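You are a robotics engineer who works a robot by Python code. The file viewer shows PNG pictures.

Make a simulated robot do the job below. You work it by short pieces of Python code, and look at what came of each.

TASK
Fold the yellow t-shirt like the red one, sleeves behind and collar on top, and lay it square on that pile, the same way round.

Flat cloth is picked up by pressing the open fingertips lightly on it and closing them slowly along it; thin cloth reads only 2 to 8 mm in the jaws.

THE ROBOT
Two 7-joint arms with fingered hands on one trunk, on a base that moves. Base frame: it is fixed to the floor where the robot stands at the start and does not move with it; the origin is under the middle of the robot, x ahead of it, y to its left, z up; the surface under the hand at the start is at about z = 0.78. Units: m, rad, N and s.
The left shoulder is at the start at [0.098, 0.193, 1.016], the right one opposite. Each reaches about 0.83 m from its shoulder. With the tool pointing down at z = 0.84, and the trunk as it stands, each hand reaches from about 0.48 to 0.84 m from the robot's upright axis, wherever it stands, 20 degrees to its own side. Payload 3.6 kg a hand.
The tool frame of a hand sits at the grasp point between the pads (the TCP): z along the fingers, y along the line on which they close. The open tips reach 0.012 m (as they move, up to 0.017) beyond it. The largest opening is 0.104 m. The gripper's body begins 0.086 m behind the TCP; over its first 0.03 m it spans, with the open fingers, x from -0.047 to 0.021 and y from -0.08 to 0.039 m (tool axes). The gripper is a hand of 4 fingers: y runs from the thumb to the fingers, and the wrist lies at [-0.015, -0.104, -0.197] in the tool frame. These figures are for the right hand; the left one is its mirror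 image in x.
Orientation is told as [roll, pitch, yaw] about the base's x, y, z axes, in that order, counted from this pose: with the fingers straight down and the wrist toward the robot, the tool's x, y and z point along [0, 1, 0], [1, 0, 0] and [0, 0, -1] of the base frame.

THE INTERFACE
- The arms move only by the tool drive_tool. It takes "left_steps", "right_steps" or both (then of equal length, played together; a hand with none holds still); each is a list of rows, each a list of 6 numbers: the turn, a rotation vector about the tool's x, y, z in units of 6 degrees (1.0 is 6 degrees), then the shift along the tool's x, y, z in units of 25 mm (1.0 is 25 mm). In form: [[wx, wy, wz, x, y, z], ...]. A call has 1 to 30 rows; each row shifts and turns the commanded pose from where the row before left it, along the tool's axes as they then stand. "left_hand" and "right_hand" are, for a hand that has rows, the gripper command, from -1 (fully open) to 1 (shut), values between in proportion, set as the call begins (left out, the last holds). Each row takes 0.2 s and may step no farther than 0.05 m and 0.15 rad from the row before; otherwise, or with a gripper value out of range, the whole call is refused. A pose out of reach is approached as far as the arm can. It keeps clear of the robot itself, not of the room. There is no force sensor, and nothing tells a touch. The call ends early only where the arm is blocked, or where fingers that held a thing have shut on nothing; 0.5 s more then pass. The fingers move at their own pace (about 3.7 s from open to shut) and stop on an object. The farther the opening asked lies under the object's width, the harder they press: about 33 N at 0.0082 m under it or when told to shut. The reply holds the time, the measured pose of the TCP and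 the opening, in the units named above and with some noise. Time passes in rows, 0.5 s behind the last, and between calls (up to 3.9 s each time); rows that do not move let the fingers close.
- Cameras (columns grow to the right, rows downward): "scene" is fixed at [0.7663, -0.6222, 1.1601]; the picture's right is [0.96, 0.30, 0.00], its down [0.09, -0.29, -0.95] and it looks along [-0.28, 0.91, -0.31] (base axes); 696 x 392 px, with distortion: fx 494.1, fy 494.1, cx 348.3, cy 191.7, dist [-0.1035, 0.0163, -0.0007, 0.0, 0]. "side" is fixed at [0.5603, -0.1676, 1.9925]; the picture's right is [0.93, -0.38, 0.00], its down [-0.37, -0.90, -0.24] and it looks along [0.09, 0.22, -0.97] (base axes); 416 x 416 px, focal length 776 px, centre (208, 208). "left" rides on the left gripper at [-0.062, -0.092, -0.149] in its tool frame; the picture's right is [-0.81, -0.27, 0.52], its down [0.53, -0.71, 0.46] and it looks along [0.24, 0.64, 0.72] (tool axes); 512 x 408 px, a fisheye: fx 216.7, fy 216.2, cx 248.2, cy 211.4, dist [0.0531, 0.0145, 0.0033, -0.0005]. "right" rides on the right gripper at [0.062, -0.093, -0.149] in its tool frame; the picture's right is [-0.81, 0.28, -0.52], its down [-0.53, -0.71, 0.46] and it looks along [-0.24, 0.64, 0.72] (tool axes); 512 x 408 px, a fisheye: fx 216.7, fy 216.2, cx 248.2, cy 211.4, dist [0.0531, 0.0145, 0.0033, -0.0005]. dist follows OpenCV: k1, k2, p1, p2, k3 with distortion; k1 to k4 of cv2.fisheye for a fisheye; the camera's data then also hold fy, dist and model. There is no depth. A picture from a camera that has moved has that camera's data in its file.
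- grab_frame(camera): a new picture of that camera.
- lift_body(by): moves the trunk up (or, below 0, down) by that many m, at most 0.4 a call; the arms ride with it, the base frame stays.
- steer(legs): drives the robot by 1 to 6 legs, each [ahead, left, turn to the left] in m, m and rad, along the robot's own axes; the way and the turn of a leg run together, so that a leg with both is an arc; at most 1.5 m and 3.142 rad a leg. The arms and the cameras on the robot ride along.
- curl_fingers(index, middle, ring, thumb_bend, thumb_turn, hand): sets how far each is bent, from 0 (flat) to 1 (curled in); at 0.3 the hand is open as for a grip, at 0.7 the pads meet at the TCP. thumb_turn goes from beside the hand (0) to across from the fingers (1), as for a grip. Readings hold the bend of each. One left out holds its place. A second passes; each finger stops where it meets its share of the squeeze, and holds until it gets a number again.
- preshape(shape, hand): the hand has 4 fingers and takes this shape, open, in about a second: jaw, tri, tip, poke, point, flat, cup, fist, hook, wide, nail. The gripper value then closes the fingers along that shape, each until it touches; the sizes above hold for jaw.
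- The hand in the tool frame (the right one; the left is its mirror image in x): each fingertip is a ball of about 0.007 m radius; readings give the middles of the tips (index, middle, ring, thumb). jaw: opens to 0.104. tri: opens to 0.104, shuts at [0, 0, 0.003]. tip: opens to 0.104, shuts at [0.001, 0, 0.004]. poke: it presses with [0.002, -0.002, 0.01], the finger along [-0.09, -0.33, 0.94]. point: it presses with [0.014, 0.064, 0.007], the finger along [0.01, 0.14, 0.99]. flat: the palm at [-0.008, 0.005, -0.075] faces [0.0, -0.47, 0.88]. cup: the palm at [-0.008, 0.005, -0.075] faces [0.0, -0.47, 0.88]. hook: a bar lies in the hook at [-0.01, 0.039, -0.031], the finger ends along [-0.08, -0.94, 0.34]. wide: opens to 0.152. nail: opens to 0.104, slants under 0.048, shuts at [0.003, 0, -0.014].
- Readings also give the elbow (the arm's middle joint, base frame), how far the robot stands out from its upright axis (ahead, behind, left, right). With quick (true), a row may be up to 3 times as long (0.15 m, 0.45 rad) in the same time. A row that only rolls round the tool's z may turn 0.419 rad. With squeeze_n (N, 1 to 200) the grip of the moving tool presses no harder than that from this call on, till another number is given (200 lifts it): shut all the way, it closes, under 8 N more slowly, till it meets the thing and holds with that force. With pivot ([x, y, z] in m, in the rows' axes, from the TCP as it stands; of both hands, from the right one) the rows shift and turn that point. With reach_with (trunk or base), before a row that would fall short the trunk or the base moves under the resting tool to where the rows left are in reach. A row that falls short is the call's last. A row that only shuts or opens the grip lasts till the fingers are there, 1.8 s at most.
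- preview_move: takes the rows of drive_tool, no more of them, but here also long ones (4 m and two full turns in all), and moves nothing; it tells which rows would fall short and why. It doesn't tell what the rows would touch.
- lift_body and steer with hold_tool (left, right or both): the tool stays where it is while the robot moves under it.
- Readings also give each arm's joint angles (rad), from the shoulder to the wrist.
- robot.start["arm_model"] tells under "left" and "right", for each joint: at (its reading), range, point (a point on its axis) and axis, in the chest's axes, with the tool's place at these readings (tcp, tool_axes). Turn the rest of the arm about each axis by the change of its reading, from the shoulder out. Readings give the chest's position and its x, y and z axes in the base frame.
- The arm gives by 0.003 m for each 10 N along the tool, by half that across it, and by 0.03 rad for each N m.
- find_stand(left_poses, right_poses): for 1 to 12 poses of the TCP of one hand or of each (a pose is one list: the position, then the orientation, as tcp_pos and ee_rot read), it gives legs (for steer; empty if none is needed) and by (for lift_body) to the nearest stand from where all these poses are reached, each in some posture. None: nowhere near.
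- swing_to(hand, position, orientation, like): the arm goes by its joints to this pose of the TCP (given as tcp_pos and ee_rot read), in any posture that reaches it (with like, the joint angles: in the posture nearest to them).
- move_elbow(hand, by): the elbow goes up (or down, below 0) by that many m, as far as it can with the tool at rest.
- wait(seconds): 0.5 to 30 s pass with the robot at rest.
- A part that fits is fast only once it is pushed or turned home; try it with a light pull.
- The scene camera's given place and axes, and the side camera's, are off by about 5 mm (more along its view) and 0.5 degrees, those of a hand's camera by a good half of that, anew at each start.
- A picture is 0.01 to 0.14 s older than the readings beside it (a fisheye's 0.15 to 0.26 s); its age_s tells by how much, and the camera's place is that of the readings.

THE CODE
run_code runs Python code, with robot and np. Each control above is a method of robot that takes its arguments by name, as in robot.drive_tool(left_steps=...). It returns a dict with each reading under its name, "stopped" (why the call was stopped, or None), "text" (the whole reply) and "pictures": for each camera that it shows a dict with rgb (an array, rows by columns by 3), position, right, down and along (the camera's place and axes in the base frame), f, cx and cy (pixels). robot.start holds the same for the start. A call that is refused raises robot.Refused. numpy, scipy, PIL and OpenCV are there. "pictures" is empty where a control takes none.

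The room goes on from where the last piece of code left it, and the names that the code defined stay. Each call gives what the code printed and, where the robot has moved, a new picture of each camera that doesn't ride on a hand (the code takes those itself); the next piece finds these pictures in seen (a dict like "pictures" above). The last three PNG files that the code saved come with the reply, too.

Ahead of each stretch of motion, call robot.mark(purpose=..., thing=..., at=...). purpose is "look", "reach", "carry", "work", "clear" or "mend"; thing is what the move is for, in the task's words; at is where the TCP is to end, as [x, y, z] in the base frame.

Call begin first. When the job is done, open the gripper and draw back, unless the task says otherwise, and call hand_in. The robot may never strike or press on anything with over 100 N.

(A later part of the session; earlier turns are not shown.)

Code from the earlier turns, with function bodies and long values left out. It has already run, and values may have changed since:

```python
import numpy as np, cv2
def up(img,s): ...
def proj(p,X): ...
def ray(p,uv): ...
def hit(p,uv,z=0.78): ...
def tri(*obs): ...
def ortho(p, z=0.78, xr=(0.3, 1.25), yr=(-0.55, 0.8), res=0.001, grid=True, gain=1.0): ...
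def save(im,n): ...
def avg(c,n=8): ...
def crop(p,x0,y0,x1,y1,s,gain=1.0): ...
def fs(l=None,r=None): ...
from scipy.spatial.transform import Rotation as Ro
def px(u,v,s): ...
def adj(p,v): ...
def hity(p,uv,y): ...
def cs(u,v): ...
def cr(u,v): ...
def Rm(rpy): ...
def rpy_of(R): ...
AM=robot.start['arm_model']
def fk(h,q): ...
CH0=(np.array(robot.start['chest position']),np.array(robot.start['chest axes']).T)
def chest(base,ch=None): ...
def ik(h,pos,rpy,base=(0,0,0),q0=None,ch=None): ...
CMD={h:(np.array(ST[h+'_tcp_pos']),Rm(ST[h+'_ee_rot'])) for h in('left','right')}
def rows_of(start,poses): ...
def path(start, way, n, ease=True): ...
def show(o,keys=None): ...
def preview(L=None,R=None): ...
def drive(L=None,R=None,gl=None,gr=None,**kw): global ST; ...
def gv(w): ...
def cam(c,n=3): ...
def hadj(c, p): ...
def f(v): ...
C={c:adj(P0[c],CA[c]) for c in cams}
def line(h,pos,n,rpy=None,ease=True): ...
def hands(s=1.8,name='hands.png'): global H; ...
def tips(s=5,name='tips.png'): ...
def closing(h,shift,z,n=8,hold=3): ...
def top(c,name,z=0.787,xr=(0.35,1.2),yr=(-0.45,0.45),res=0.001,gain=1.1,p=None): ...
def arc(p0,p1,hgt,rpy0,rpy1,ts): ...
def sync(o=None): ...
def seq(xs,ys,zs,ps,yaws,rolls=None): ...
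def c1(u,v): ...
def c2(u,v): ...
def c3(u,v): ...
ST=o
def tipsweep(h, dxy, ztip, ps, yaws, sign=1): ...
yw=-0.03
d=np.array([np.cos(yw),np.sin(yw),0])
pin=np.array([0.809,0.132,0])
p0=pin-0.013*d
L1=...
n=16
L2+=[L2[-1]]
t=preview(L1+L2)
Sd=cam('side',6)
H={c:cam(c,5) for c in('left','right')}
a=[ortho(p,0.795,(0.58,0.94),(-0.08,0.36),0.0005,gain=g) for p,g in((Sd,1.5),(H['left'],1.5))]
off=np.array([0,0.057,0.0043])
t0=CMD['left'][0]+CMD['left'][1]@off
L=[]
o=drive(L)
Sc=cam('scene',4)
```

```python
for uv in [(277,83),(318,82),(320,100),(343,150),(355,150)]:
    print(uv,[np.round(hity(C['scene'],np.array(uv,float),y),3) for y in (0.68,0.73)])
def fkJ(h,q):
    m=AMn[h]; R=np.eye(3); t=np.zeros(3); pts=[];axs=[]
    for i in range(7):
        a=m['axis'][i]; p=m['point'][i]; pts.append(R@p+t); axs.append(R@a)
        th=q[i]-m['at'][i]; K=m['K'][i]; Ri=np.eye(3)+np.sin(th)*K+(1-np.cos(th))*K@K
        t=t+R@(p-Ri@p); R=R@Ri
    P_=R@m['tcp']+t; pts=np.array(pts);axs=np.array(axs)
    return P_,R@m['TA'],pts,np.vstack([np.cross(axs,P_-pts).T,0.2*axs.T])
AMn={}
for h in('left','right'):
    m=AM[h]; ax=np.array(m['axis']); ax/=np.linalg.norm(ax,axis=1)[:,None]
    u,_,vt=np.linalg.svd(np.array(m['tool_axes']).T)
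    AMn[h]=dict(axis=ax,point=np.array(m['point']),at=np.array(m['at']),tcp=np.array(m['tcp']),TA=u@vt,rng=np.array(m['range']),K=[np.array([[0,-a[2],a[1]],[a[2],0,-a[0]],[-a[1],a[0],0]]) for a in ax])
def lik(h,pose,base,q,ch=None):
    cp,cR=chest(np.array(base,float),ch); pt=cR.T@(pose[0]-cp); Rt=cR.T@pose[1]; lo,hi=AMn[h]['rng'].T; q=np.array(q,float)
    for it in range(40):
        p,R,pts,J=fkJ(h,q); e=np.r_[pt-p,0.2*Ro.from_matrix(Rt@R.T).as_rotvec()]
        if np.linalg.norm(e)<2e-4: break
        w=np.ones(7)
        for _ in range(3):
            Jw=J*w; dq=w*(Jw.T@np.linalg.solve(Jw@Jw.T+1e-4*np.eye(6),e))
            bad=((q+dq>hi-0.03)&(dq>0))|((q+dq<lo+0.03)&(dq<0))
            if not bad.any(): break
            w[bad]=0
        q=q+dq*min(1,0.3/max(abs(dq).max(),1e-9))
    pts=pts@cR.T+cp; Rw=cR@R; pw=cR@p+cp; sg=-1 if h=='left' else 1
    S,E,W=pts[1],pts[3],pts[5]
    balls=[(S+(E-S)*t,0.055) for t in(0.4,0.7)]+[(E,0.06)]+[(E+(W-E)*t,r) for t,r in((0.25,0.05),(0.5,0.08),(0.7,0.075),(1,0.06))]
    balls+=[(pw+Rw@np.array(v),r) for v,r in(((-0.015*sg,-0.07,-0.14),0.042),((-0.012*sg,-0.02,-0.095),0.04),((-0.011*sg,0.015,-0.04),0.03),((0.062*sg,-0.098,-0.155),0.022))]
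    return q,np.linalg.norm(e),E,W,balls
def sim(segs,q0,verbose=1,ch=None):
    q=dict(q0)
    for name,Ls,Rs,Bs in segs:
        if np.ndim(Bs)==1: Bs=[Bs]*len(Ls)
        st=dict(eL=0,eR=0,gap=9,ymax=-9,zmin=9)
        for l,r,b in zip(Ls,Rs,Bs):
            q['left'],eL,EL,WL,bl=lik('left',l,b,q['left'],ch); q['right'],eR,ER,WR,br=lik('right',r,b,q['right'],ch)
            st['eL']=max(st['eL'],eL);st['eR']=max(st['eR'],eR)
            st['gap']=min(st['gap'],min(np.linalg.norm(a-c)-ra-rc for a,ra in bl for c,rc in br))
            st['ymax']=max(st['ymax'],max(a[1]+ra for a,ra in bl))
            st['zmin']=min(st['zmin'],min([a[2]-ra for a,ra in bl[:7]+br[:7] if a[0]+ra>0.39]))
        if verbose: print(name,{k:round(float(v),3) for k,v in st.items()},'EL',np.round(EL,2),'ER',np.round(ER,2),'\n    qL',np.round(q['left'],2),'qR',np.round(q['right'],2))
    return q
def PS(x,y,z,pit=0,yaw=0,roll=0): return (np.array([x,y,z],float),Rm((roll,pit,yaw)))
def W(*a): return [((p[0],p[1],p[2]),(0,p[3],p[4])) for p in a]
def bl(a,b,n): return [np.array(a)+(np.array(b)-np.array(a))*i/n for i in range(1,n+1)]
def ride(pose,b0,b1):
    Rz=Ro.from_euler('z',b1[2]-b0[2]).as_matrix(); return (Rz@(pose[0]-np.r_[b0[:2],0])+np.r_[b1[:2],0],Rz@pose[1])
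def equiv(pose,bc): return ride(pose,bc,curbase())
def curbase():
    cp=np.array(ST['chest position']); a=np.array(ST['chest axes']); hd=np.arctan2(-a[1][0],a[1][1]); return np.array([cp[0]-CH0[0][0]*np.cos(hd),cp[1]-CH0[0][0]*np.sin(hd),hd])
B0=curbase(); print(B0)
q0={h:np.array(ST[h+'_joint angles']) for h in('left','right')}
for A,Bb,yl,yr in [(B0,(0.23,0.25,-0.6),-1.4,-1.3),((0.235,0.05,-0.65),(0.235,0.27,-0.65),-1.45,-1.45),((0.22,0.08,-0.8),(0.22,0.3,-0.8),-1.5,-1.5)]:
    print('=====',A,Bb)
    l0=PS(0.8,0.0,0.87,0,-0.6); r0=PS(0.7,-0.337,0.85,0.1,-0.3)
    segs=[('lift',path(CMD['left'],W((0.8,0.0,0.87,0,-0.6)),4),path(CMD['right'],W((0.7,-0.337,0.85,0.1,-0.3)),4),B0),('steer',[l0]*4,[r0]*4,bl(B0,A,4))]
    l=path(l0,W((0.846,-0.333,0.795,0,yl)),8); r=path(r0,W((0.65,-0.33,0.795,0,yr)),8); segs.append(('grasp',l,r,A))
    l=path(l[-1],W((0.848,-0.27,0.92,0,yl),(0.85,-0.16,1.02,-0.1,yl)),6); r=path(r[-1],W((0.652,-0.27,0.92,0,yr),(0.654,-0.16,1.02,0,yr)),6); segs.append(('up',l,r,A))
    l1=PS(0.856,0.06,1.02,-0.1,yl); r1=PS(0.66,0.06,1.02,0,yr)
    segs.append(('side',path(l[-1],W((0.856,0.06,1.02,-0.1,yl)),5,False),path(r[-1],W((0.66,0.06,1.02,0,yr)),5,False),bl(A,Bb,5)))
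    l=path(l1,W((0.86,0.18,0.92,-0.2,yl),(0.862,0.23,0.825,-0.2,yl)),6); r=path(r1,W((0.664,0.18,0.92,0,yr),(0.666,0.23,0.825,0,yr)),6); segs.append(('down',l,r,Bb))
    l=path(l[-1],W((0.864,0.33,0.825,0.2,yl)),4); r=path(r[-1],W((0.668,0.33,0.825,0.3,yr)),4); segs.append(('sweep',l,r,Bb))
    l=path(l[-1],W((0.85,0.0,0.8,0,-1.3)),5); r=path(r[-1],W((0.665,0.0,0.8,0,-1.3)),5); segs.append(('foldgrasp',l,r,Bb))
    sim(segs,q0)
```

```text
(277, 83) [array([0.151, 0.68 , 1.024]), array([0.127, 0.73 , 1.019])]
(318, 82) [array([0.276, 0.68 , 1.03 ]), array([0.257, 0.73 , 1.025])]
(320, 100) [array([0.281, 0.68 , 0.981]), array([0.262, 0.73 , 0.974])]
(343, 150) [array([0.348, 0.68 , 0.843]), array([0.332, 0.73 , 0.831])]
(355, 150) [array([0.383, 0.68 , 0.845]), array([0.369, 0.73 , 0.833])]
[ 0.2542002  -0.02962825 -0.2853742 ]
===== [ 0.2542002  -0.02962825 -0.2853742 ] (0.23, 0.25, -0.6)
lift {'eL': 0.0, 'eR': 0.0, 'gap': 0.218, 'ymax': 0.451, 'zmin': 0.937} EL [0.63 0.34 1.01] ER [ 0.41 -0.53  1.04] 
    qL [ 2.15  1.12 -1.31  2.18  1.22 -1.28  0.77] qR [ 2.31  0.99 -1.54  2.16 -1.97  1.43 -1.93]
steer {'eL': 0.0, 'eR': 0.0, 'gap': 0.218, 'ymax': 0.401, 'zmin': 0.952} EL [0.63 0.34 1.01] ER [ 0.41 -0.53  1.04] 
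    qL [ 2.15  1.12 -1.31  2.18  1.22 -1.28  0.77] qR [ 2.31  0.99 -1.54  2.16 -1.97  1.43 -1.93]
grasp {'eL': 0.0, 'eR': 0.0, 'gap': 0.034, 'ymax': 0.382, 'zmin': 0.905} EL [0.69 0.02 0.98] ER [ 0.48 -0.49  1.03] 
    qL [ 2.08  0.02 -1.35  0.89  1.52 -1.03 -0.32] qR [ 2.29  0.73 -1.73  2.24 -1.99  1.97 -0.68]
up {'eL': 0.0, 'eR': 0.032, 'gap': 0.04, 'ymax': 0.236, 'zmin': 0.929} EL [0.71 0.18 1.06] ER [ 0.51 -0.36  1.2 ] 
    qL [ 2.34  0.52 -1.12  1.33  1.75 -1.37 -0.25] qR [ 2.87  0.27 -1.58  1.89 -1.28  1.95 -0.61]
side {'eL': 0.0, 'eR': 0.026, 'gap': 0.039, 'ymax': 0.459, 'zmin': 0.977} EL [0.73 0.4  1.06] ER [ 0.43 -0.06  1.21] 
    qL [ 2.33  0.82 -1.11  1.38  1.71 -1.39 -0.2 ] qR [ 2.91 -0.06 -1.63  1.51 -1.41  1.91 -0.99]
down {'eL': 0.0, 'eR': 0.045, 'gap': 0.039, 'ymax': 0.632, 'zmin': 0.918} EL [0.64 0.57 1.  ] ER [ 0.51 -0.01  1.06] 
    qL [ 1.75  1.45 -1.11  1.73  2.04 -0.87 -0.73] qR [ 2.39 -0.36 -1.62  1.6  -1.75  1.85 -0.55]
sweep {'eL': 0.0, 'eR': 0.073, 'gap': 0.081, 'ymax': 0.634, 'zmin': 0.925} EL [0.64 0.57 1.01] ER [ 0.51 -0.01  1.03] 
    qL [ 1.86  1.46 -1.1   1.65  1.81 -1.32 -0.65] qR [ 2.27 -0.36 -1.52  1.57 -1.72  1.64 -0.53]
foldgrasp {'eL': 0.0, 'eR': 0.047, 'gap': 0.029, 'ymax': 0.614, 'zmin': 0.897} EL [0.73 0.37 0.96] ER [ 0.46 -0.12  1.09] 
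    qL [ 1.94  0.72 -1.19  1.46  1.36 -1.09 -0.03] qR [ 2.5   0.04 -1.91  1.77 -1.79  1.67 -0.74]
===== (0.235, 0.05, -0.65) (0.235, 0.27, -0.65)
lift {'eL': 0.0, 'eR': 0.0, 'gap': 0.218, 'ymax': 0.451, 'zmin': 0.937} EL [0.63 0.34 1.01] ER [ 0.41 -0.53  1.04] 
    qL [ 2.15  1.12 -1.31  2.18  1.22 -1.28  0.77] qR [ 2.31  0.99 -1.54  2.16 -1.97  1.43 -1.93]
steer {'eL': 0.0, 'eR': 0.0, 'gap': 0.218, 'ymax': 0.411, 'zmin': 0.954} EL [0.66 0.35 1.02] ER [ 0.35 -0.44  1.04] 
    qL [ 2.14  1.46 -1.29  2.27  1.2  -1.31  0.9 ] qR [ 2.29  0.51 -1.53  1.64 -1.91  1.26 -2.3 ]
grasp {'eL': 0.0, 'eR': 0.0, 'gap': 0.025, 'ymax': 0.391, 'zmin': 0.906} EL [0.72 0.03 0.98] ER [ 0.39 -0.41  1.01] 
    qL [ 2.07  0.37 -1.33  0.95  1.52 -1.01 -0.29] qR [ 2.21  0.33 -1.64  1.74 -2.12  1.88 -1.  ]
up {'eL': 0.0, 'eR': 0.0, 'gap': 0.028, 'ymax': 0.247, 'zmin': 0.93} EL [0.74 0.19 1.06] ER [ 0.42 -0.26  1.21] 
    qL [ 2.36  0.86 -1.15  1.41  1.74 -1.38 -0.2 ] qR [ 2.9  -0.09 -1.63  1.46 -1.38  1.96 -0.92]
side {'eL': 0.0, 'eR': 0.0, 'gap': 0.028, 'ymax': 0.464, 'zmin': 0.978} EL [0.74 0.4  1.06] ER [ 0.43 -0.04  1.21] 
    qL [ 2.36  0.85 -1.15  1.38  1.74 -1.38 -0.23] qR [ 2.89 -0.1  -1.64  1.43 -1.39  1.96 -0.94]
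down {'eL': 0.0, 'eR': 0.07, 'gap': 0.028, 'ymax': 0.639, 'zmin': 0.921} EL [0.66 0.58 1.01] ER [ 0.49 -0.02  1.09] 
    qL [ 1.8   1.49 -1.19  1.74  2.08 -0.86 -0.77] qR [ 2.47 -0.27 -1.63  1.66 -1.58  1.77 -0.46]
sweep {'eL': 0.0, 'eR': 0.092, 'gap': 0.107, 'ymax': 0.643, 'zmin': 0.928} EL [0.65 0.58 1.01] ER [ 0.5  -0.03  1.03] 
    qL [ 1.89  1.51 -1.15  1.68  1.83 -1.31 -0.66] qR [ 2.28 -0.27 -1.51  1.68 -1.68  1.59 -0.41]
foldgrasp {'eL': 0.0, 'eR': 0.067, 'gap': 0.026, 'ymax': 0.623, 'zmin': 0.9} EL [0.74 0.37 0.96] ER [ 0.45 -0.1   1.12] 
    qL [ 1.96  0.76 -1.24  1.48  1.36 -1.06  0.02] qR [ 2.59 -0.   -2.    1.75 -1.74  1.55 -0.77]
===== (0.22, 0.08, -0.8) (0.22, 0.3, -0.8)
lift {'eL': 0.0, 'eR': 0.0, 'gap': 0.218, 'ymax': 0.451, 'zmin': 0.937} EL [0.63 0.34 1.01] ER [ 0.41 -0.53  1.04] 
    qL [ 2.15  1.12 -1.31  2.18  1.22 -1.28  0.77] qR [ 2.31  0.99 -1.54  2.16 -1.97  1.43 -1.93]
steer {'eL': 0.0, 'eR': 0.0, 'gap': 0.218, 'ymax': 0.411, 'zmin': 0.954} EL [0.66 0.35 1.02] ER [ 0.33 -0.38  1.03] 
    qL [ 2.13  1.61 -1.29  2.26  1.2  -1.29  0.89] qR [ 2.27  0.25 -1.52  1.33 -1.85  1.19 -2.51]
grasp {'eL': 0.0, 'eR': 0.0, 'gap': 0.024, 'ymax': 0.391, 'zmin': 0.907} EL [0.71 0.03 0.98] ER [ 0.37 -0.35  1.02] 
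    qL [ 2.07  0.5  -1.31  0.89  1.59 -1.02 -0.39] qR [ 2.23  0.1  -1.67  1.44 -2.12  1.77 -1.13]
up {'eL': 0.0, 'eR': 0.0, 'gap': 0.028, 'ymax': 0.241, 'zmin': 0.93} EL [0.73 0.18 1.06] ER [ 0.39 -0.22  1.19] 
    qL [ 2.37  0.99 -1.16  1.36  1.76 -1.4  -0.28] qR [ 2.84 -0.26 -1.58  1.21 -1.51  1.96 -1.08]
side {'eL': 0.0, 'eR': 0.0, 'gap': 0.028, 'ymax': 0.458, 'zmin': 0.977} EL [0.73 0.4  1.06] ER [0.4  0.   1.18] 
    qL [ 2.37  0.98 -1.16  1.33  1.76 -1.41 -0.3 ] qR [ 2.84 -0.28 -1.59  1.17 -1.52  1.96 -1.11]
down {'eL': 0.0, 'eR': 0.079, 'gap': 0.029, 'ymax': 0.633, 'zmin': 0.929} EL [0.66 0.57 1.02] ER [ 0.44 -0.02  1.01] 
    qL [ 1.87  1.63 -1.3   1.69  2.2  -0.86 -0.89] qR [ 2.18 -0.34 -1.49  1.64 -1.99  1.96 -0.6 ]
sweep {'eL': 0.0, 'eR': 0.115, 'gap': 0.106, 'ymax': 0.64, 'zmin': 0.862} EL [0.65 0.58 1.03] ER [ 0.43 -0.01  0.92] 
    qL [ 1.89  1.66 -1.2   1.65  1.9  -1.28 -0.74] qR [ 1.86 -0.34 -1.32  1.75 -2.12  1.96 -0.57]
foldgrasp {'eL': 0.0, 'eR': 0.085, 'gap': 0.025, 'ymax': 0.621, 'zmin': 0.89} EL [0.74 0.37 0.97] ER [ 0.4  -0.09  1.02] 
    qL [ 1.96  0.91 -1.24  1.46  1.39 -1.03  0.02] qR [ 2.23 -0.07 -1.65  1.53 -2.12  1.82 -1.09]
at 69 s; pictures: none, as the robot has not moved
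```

```python
def crossfold(A,Bb,yl,yr,pe,verbose=1,ymid=0.06):
    l=path(CMD['left'],W((0.8,0.0,0.88,0,-0.7),(0.846,-0.333,0.795,0,yl)),8); r=path(CMD['right'],W((0.68,-0.335,0.85,0.1,-0.6),(0.65,-0.33,0.795,0,yr)),8); segs=[('grasp',l,r,A)]
    l=path(l[-1],W((0.848,-0.27,0.92,pe*.5,yl),(0.85,-0.17,1.01,pe*.7,yl)),6); r=path(r[-1],W((0.652,-0.27,0.92,pe*.7,yr),(0.654,-0.17,1.01,pe,yr)),6); segs.append(('up',l,r,A))
    l=path(l[-1],W((0.856,ymid,1.01,pe*.7,yl)),5,False); r=path(r[-1],W((0.66,ymid,1.01,pe,yr)),5,False)
    segs.append(('side',l,r,bl(A,Bb,5)))
    l=path(l[-1],W((0.86,0.18,0.92,pe*.7,yl),(0.862,0.23,0.825,pe*.7,yl)),6); r=path(r[-1],W((0.664,0.18,0.92,pe,yr),(0.666,0.23,0.825,pe,yr)),6); segs.append(('down',l,r,Bb))
    l=path(l[-1],W((0.864,0.31,0.835,0.4,yl)),4); r=path(r[-1],W((0.668,0.31,0.835,0.5,yr)),4); segs.append(('sweep',l,r,Bb))
    l=path(l[-1],W((0.85,0.08,0.86,0.3,-1.25),(0.85,0.0,0.8,0,-1.25)),6); r=path(r[-1],W((0.665,0.08,0.86,0.35,-1.2),(0.665,0.0,0.8,0,-1.2)),6); segs.append(('foldgrasp',l,r,Bb))
    return sim(segs,q0,verbose)
for Bb,yl,yr,pe in [((0.254,0.22,-0.285),-1.35,-1.2,0.35),((0.254,0.26,-0.285),-1.35,-1.2,0.25),((0.254,0.2,-0.15),-1.35,-1.2,0.35)]:
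    print('=====',Bb,yl,yr,pe); qB=crossfold(B0,Bb,yl,yr,pe)
```

```text
===== (0.254, 0.22, -0.285) -1.35 -1.2 0.35
grasp {'eL': 0.0, 'eR': 0.0, 'gap': 0.046, 'ymax': 0.452, 'zmin': 0.905} EL [0.7  0.02 0.98] ER [ 0.47 -0.5   1.03] 
    qL [ 2.08  0.04 -1.37  0.93  1.48 -1.01 -0.23] qR [ 2.29  0.76 -1.74  2.28 -2.04  1.93 -0.77]
up {'eL': 0.0, 'eR': 0.0, 'gap': 0.029, 'ymax': 0.171, 'zmin': 0.934} EL [0.7 0.1 1.1] ER [ 0.52 -0.41  1.17] 
    qL [ 2.47  0.27 -1.26  1.01  1.69 -1.63 -0.26] qR [ 2.73  0.4  -1.43  1.84 -1.22  1.97 -0.76]
side {'eL': 0.0, 'eR': 0.0, 'gap': 0.025, 'ymax': 0.411, 'zmin': 0.996} EL [0.7  0.32 1.11] ER [ 0.51 -0.17  1.16] 
    qL [ 2.48  0.19 -1.27  0.88  1.68 -1.62 -0.3 ] qR [ 2.72  0.44 -1.44  1.84 -1.25  1.98 -0.81]
down {'eL': 0.0, 'eR': 0.0, 'gap': 0.025, 'ymax': 0.568, 'zmin': 0.934} EL [0.69 0.51 0.99] ER [ 0.6  -0.03  1.09] 
    qL [ 2.09  0.8  -1.3   1.53  1.61 -1.37 -0.36] qR [ 2.47 -0.06 -1.69  1.77 -1.47  1.67 -0.43]
sweep {'eL': 0.0, 'eR': 0.0, 'gap': 0.003, 'ymax': 0.594, 'zmin': 0.937} EL [0.67 0.53 1.01] ER [0.6  0.02 1.08] 
    qL [ 2.14  0.9  -1.33  1.51  1.62 -1.53 -0.45] qR [ 2.43 -0.22 -1.61  1.56 -1.43  1.62 -0.46]
foldgrasp {'eL': 0.0, 'eR': 0.0, 'gap': 0.012, 'ymax': 0.567, 'zmin': 0.903} EL [0.71 0.37 0.97] ER [ 0.54 -0.17  1.09] 
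    qL [ 2.04  0.33 -1.34  1.32  1.37 -1.05 -0.01] qR [ 2.49  0.43 -1.91  2.18 -1.81  1.81 -0.52]
===== (0.254, 0.26, -0.285) -1.35 -1.2 0.25
grasp {'eL': 0.0, 'eR': 0.0, 'gap': 0.046, 'ymax': 0.452, 'zmin': 0.905} EL [0.7  0.02 0.98] ER [ 0.47 -0.5   1.03] 
    qL [ 2.08  0.04 -1.37  0.93  1.48 -1.01 -0.23] qR [ 2.29  0.76 -1.74  2.28 -2.04  1.93 -0.77]
up {'eL': 0.0, 'eR': 0.0, 'gap': 0.033, 'ymax': 0.178, 'zmin': 0.932} EL [0.71 0.12 1.09] ER [ 0.51 -0.39  1.18] 
    qL [ 2.45  0.33 -1.24  1.09  1.7  -1.57 -0.23] qR [ 2.8   0.36 -1.5   1.86 -1.24  1.97 -0.74]
side {'eL': 0.0, 'eR': 0.0, 'gap': 0.024, 'ymax': 0.44, 'zmin': 0.993} EL [0.69 0.34 1.11] ER [ 0.49 -0.14  1.17] 
    qL [ 2.48  0.1  -1.26  0.8   1.68 -1.55 -0.31] qR [ 2.79  0.52 -1.53  1.89 -1.3   1.98 -0.88]
down {'eL': 0.0, 'eR': 0.0, 'gap': 0.03, 'ymax': 0.59, 'zmin': 0.93} EL [0.69 0.53 0.99] ER [ 0.59 -0.01  1.1 ] 
    qL [ 2.08  0.74 -1.29  1.52  1.6  -1.3  -0.32] qR [ 2.52 -0.01 -1.74  1.85 -1.48  1.69 -0.42]
sweep {'eL': 0.0, 'eR': 0.0, 'gap': 0.012, 'ymax': 0.607, 'zmin': 0.934} EL [0.69 0.55 1.01] ER [0.6  0.02 1.08] 
    qL [ 2.16  0.8  -1.35  1.48  1.61 -1.52 -0.39] qR [ 2.45 -0.09 -1.64  1.68 -1.42  1.59 -0.47]
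foldgrasp {'eL': 0.0, 'eR': 0.0, 'gap': 0.019, 'ymax': 0.577, 'zmin': 0.905} EL [0.71 0.36 0.97] ER [ 0.51 -0.17  1.09] 
    qL [ 2.06  0.2  -1.36  1.17  1.37 -1.03 -0.03] qR [ 2.51  0.56 -1.95  2.21 -1.87  1.78 -0.62]
===== (0.254, 0.2, -0.15) -1.35 -1.2 0.35
grasp {'eL': 0.0, 'eR': 0.0, 'gap': 0.046, 'ymax': 0.452, 'zmin': 0.905} EL [0.7  0.02 0.98] ER [ 0.47 -0.5   1.03] 
    qL [ 2.08  0.04 -1.37  0.93  1.48 -1.01 -0.23] qR [ 2.29  0.76 -1.74  2.28 -2.04  1.93 -0.77]
up {'eL': 0.0, 'eR': 0.0, 'gap': 0.029, 'ymax': 0.171, 'zmin': 0.934} EL [0.7 0.1 1.1] ER [ 0.52 -0.41  1.17] 
    qL [ 2.47  0.27 -1.26  1.01  1.69 -1.63 -0.26] qR [ 2.73  0.4  -1.43  1.84 -1.22  1.97 -0.76]
side {'eL': 0.0, 'eR': 0.0, 'gap': 0.007, 'ymax': 0.401, 'zmin': 0.996} EL [0.67 0.3  1.11] ER [ 0.53 -0.18  1.17] 
    qL [ 2.51 -0.01 -1.26  0.68  1.7  -1.62 -0.43] qR [ 2.78  0.56 -1.49  1.93 -1.18  1.97 -0.71]
down {'eL': 0.0, 'eR': 0.0, 'gap': 0.014, 'ymax': 0.553, 'zmin': 0.934} EL [0.67 0.49 0.99] ER [ 0.62 -0.03  1.1 ] 
    qL [ 2.11  0.62 -1.31  1.41  1.62 -1.39 -0.43] qR [ 2.51  0.03 -1.73  1.83 -1.42  1.64 -0.33]
sweep {'eL': 0.0, 'eR': 0.0, 'gap': -0.008, 'ymax': 0.578, 'zmin': 0.937} EL [0.66 0.52 1.01] ER [0.63 0.02 1.09] 
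    qL [ 2.16  0.71 -1.34  1.39  1.62 -1.54 -0.53] qR [ 2.46 -0.12 -1.66  1.63 -1.39  1.58 -0.37]
foldgrasp {'eL': 0.0, 'eR': 0.0, 'gap': 0.002, 'ymax': 0.553, 'zmin': 0.903} EL [0.69 0.35 0.97] ER [ 0.57 -0.18  1.09] 
    qL [ 2.05  0.17 -1.35  1.2   1.41 -1.05 -0.11] qR [ 2.54  0.53 -1.96  2.27 -1.76  1.82 -0.4 ]
at 69 s; pictures: none, as the robot has not moved
```

```python
YL,YR=-1.35,-1.2
L=path(CMD['left'],W((0.782,0.125,0.85,0.12,-0.1),(0.81,-0.1,0.885,0.03,-0.75),(0.84,-0.31,0.85,0,-1.3),(0.843,-0.333,0.82,0,YL)),20)
R=path(CMD['right'],W((0.675,-0.333,0.845,0.08,-0.7),(0.648,-0.329,0.82,0,YR)),16); R+=[R[-1]]*4
t=preview(L,R); print(t)
if 'every row' in t:
    robot.mark(purpose='reach',thing='hem corners of the yellow t-shirt',at=[0.843,-0.333,0.795])
    o=drive(L,R,gv(0.048),gv(0.048)); show(o)
    hands(); top('side','t.png')
    save(np.hstack([ortho(H[c],0.79,(0.56,0.94),(-0.44,-0.1),0.0005,gain=1.1) for c in('left','right')]),'t2.png')
```

```text
every row is in reach
left fingertips at the last pose, as now bent (base frame): [[0.85, -0.392, 0.817], [0.867, -0.388, 0.816], [0.883, -0.384, 0.82], [0.83, -0.275, 0.818]]
right fingertips at the last pose, as now bent (base frame): [[0.664, -0.353, 0.816], [0.648, -0.359, 0.816], [0.633, -0.365, 0.82], [0.637, -0.302, 0.817]]
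stopped : None
clock : 73.4
left_tcp_pos : [0.843, -0.3332, 0.8194]
left_ee_rot : [-0.005, 0.004, -1.349]
left_grip_width : 0.0479
left_fingertips : [[-0.0058, 0.031, 0.0042], [0.0115, 0.0309, 0.004], [0.0268, 0.0317, -0.0003], [-0.0001, -0.0317, 0.0031]]
left_elbow : [0.696, 0.023, 0.984]
right_tcp_pos : [0.6483, -0.3295, 0.82]
right_ee_rot : [0.002, -0.002, -1.199]
right_grip_width : 0.0467
right_fingertips : [[0.0054, 0.0309, 0.0036], [-0.0107, 0.0307, 0.0042], [-0.0272, 0.0322, 0.0002], [0.0001, -0.0314, 0.0034]]
right_elbow : [0.472, -0.494, 1.07]
robot x, y, heading : [0.2598, -0.0294, -0.285]
chest position : [0.3327, -0.0526, 1.0275]
at 73 s; pictures: scene, side, hands.png, t.png, t2.png
```

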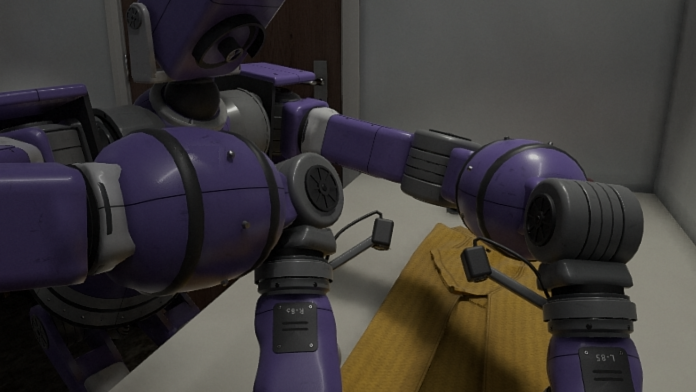

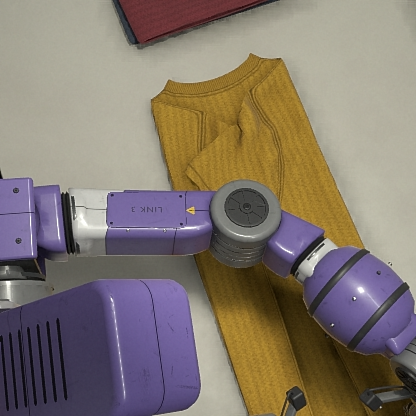

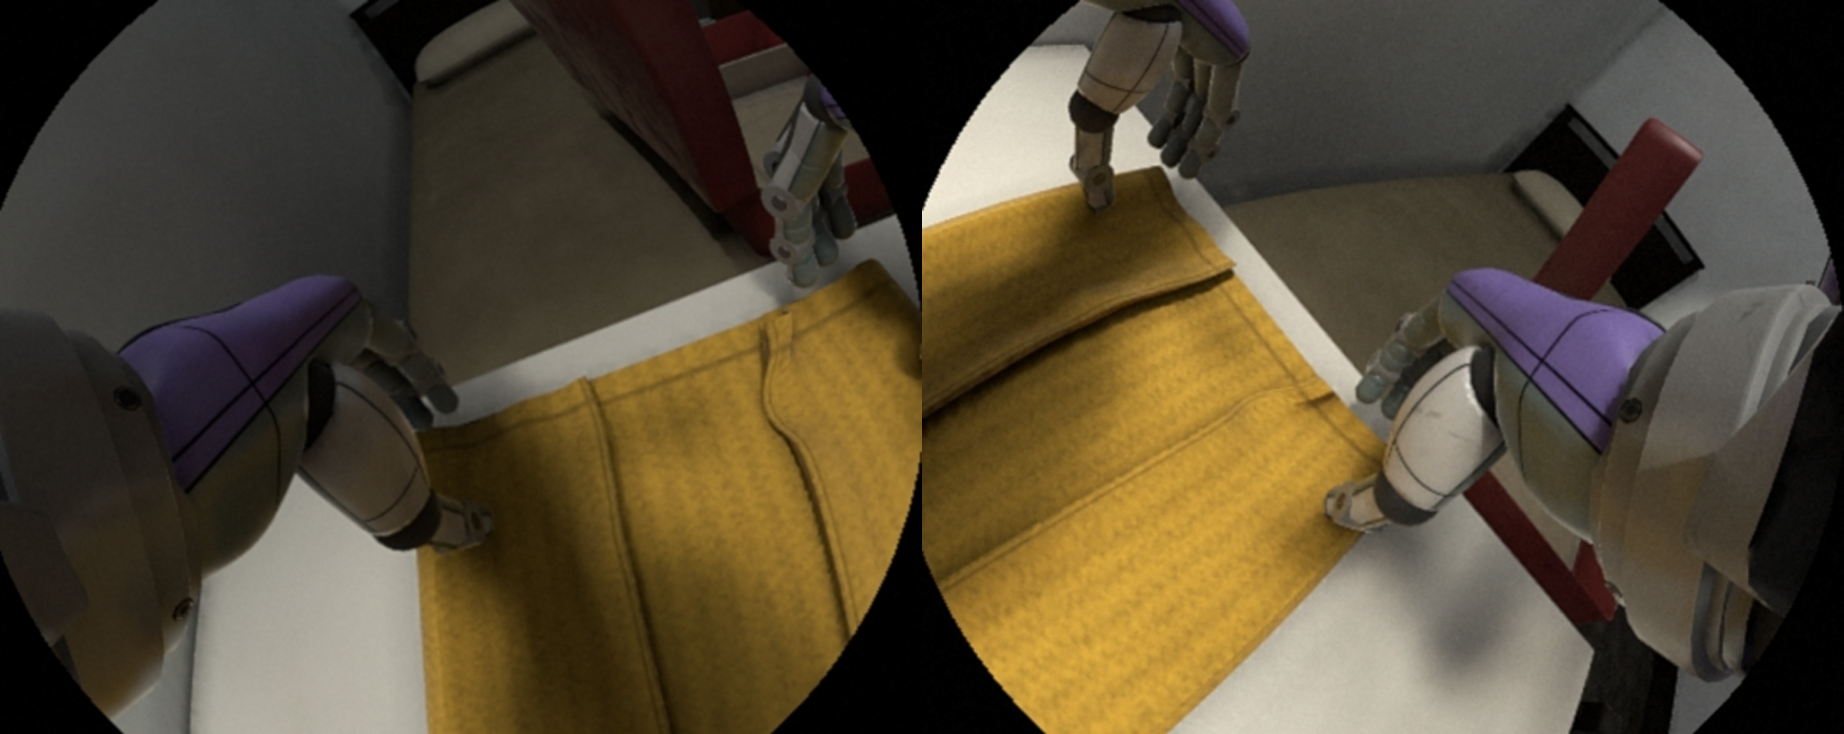

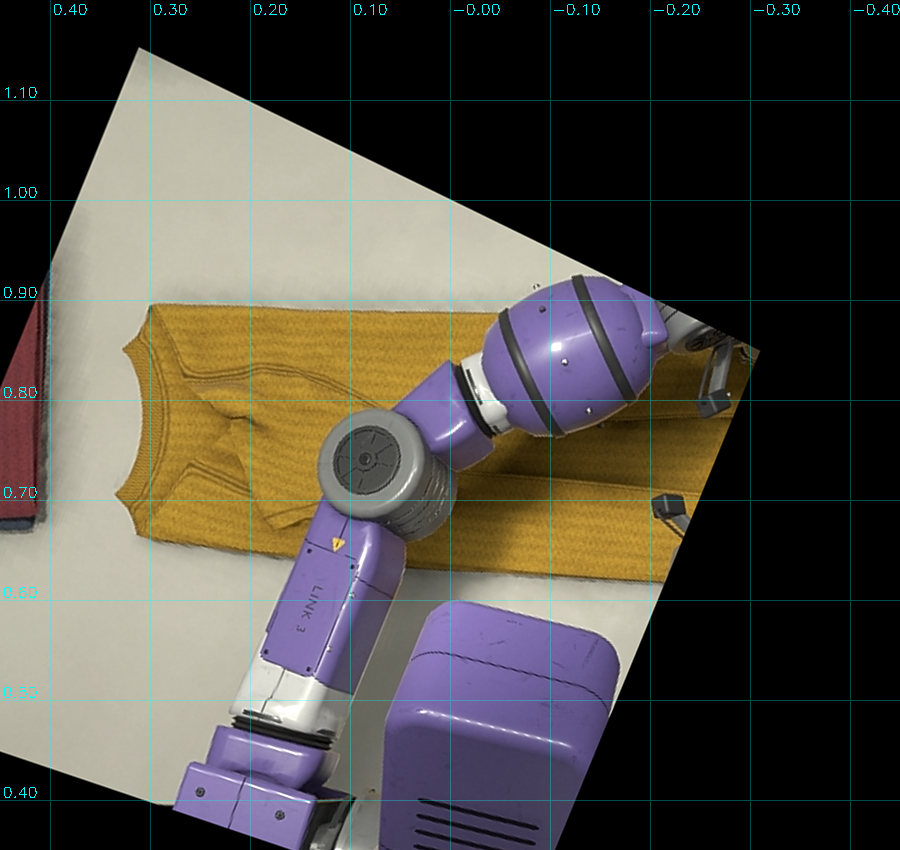

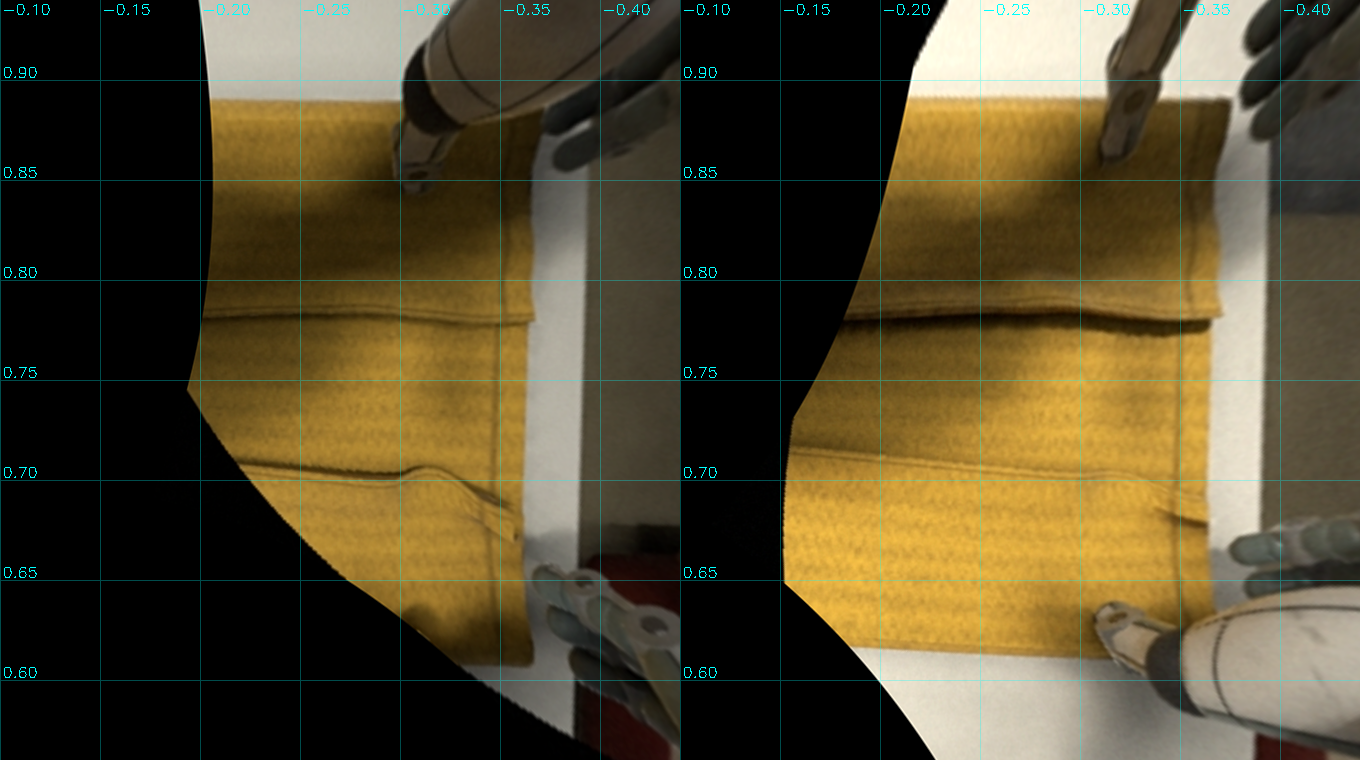

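```python
o=drive(line('left',(0.846,-0.326,0.7937),5),line('right',(0.648,-0.324,0.7937),5)); show(o,['stopped','left_tcp_pos','left_ee_rot','left_fingertips','right_tcp_pos','right_ee_rot','right_fingertips'])
hands(name='h0.png')
if not o['stopped'] and 0.7947<o['left_tcp_pos'][2]<0.799 and 0.7947<o['right_tcp_pos'][2]<0.799:
    o=drive(closing('left',-0.021,0.7935,8,3),closing('right',-0.021,0.7935,8,3),1,1); show(o)
    hands()
```

```text
stopped : None
left_tcp_pos : [0.8457, -0.3268, 0.7961]
left_ee_rot : [-0.002, -0.002, -1.349]
left_fingertips : [[-0.0058, 0.031, 0.0042], [0.0115, 0.0309, 0.004], [0.0268, 0.0317, -0.0003], [-0.0001, -0.0317, 0.0031]]
right_tcp_pos : [0.6479, -0.3249, 0.796]
right_ee_rot : [0.004, -0.005, -1.199]
right_fingertips : [[0.0062, 0.032, 0.0041], [-0.0107, 0.0307, 0.0042], [-0.0272, 0.0322, 0.0002], [0.0001, -0.0314, 0.0034]]
stopped : None
clock : 77.3
left_tcp_pos : [0.8412, -0.3059, 0.7966]
left_ee_rot : [-0.002, -0.002, -1.349]
left_grip_width : 0.0
left_fingertips : [[-0.0068, 0.0039, 0.0054], [0.0089, 0.0046, 0.0055], [0.0283, 0.0007, 0.0002], [0.0001, -0.0125, 0.0027]]
left_elbow : [0.704, 0.057, 0.971]
right_tcp_pos : [0.6409, -0.3048, 0.7964]
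right_ee_rot : [0.005, -0.005, -1.199]
right_grip_width : 0.0
right_fingertips : [[0.0066, 0.0051, 0.0054], [-0.0106, 0.0052, 0.0041], [-0.0278, 0.0015, 0.0006], [0.0008, -0.0106, 0.0041]]
right_elbow : [0.496, -0.468, 1.092]
robot x, y, heading : [0.2598, -0.0293, -0.283]
chest position : [0.332, -0.0521, 1.0276]
at 78 s; pictures: scene, side, h0.png, hands.png
```

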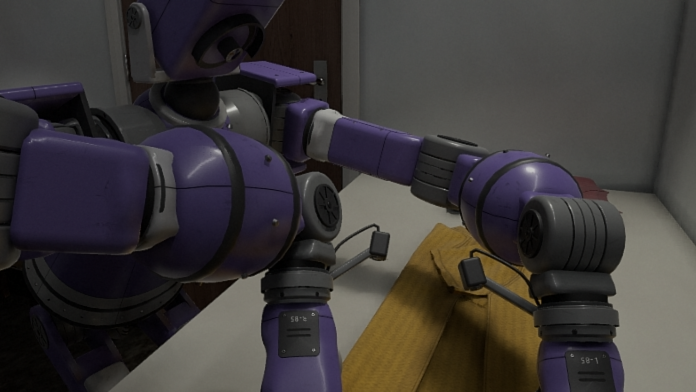

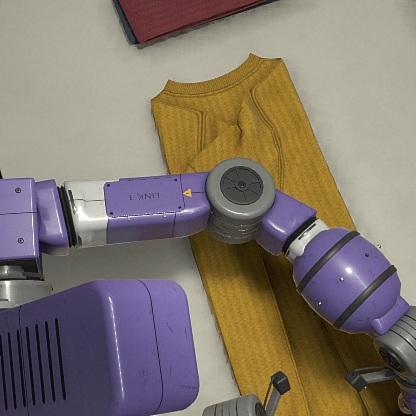

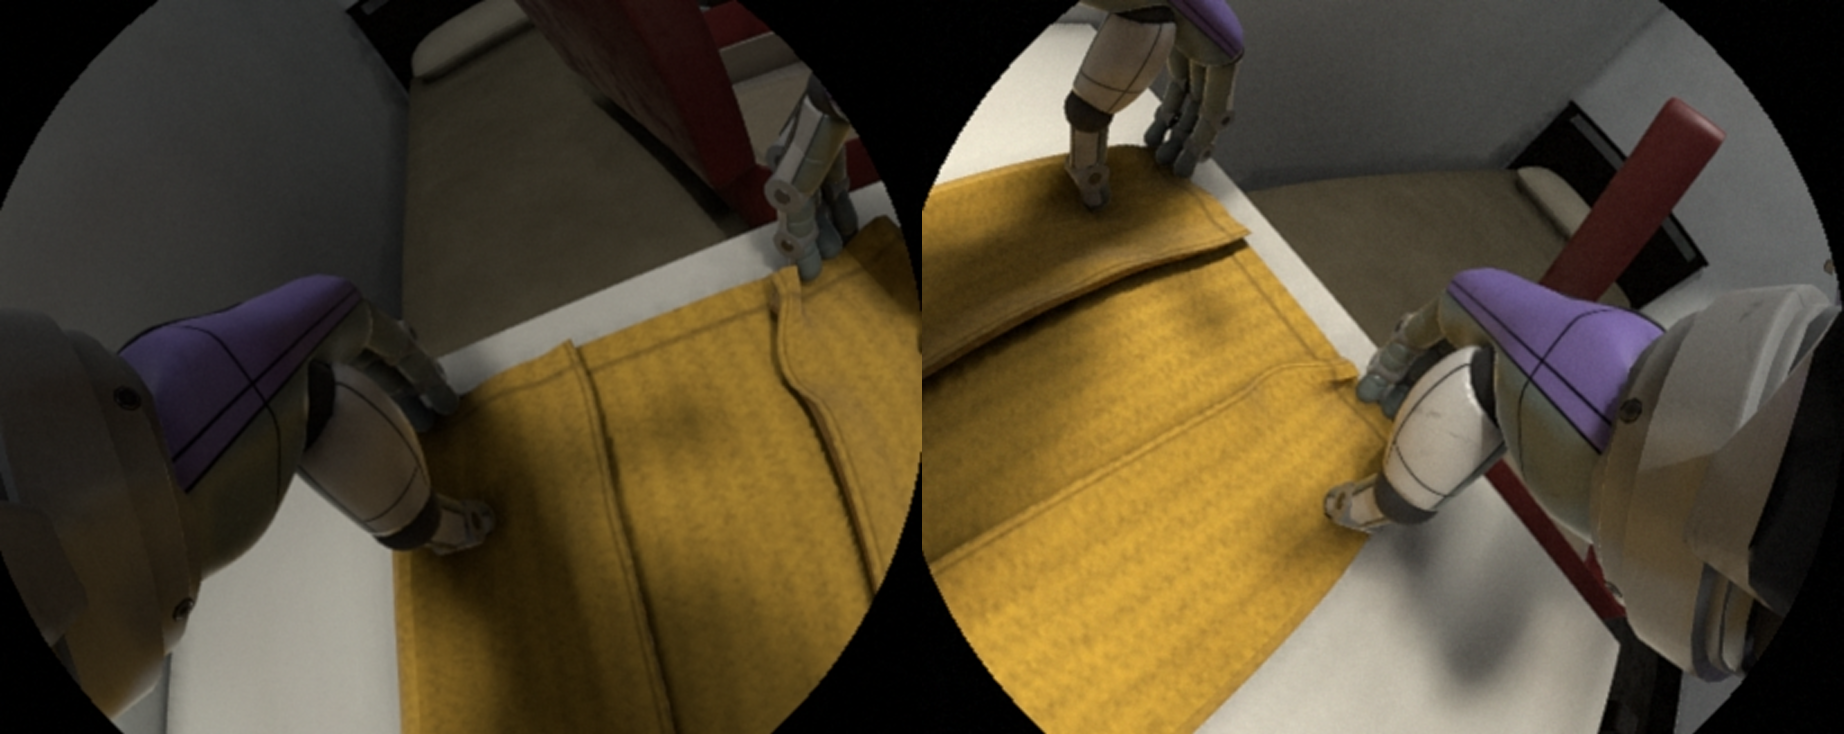

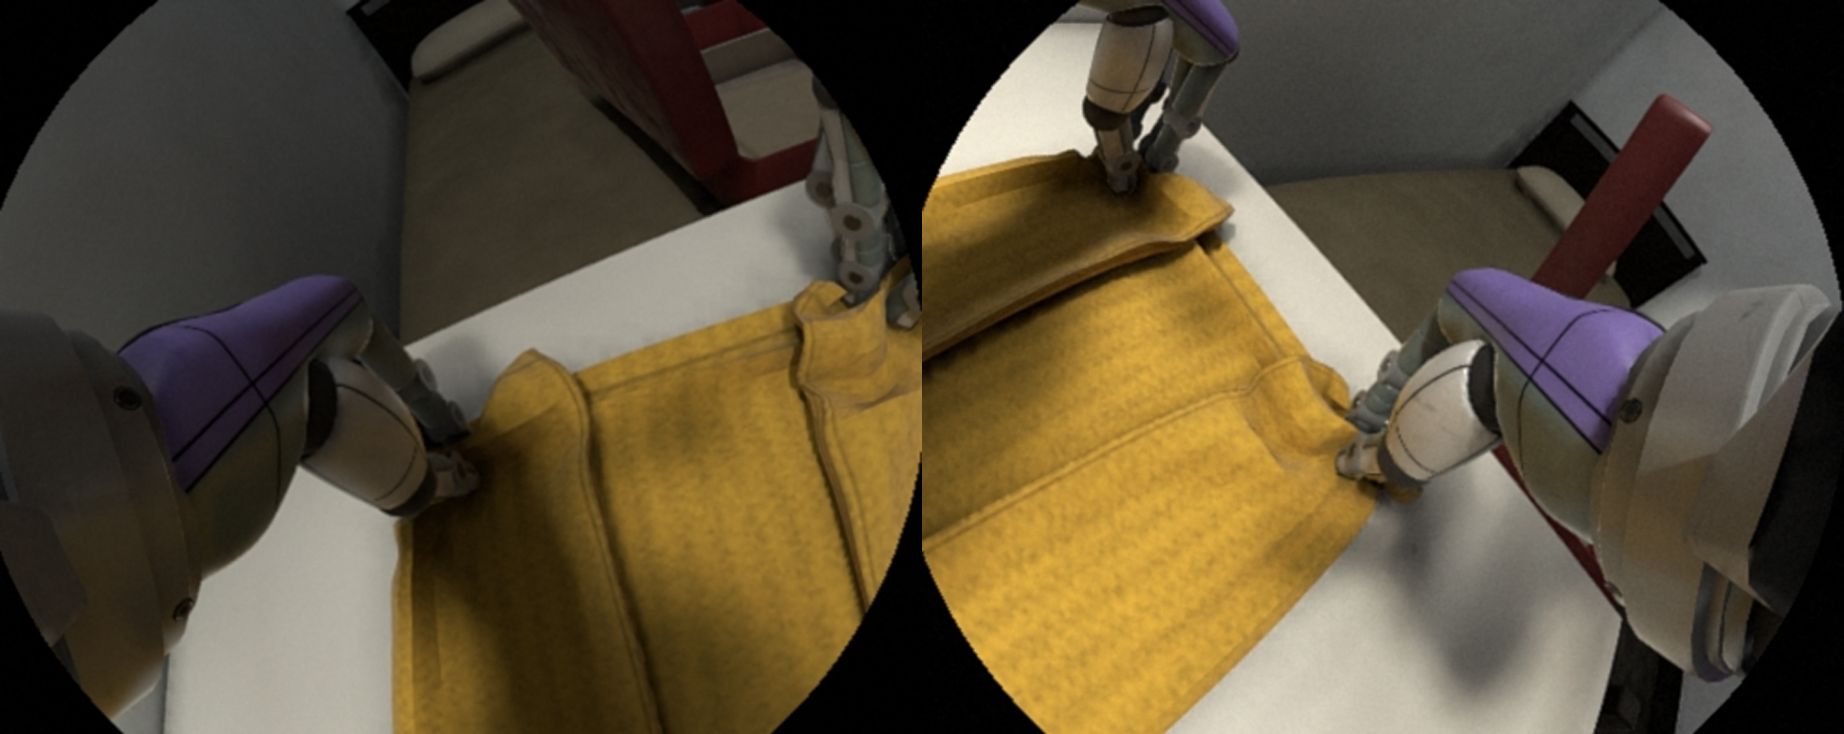

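```python
H={c:cam(c,6) for c in('left','right')}
save(np.hstack([ortho(H[c],0.787,(0.56,0.94),(-0.44,-0.1),0.0005,gain=1.3) for c in('left','right')]),'t2.png')
save(np.hstack([crop(H['left'],400,110,512,260,7,1.7),crop(H['right'],60,50,200,200,7,1.4)]),'c2.png')
top('side','t.png')
```

```text
at 78 s; pictures: t2.png, c2.png, t.png
```

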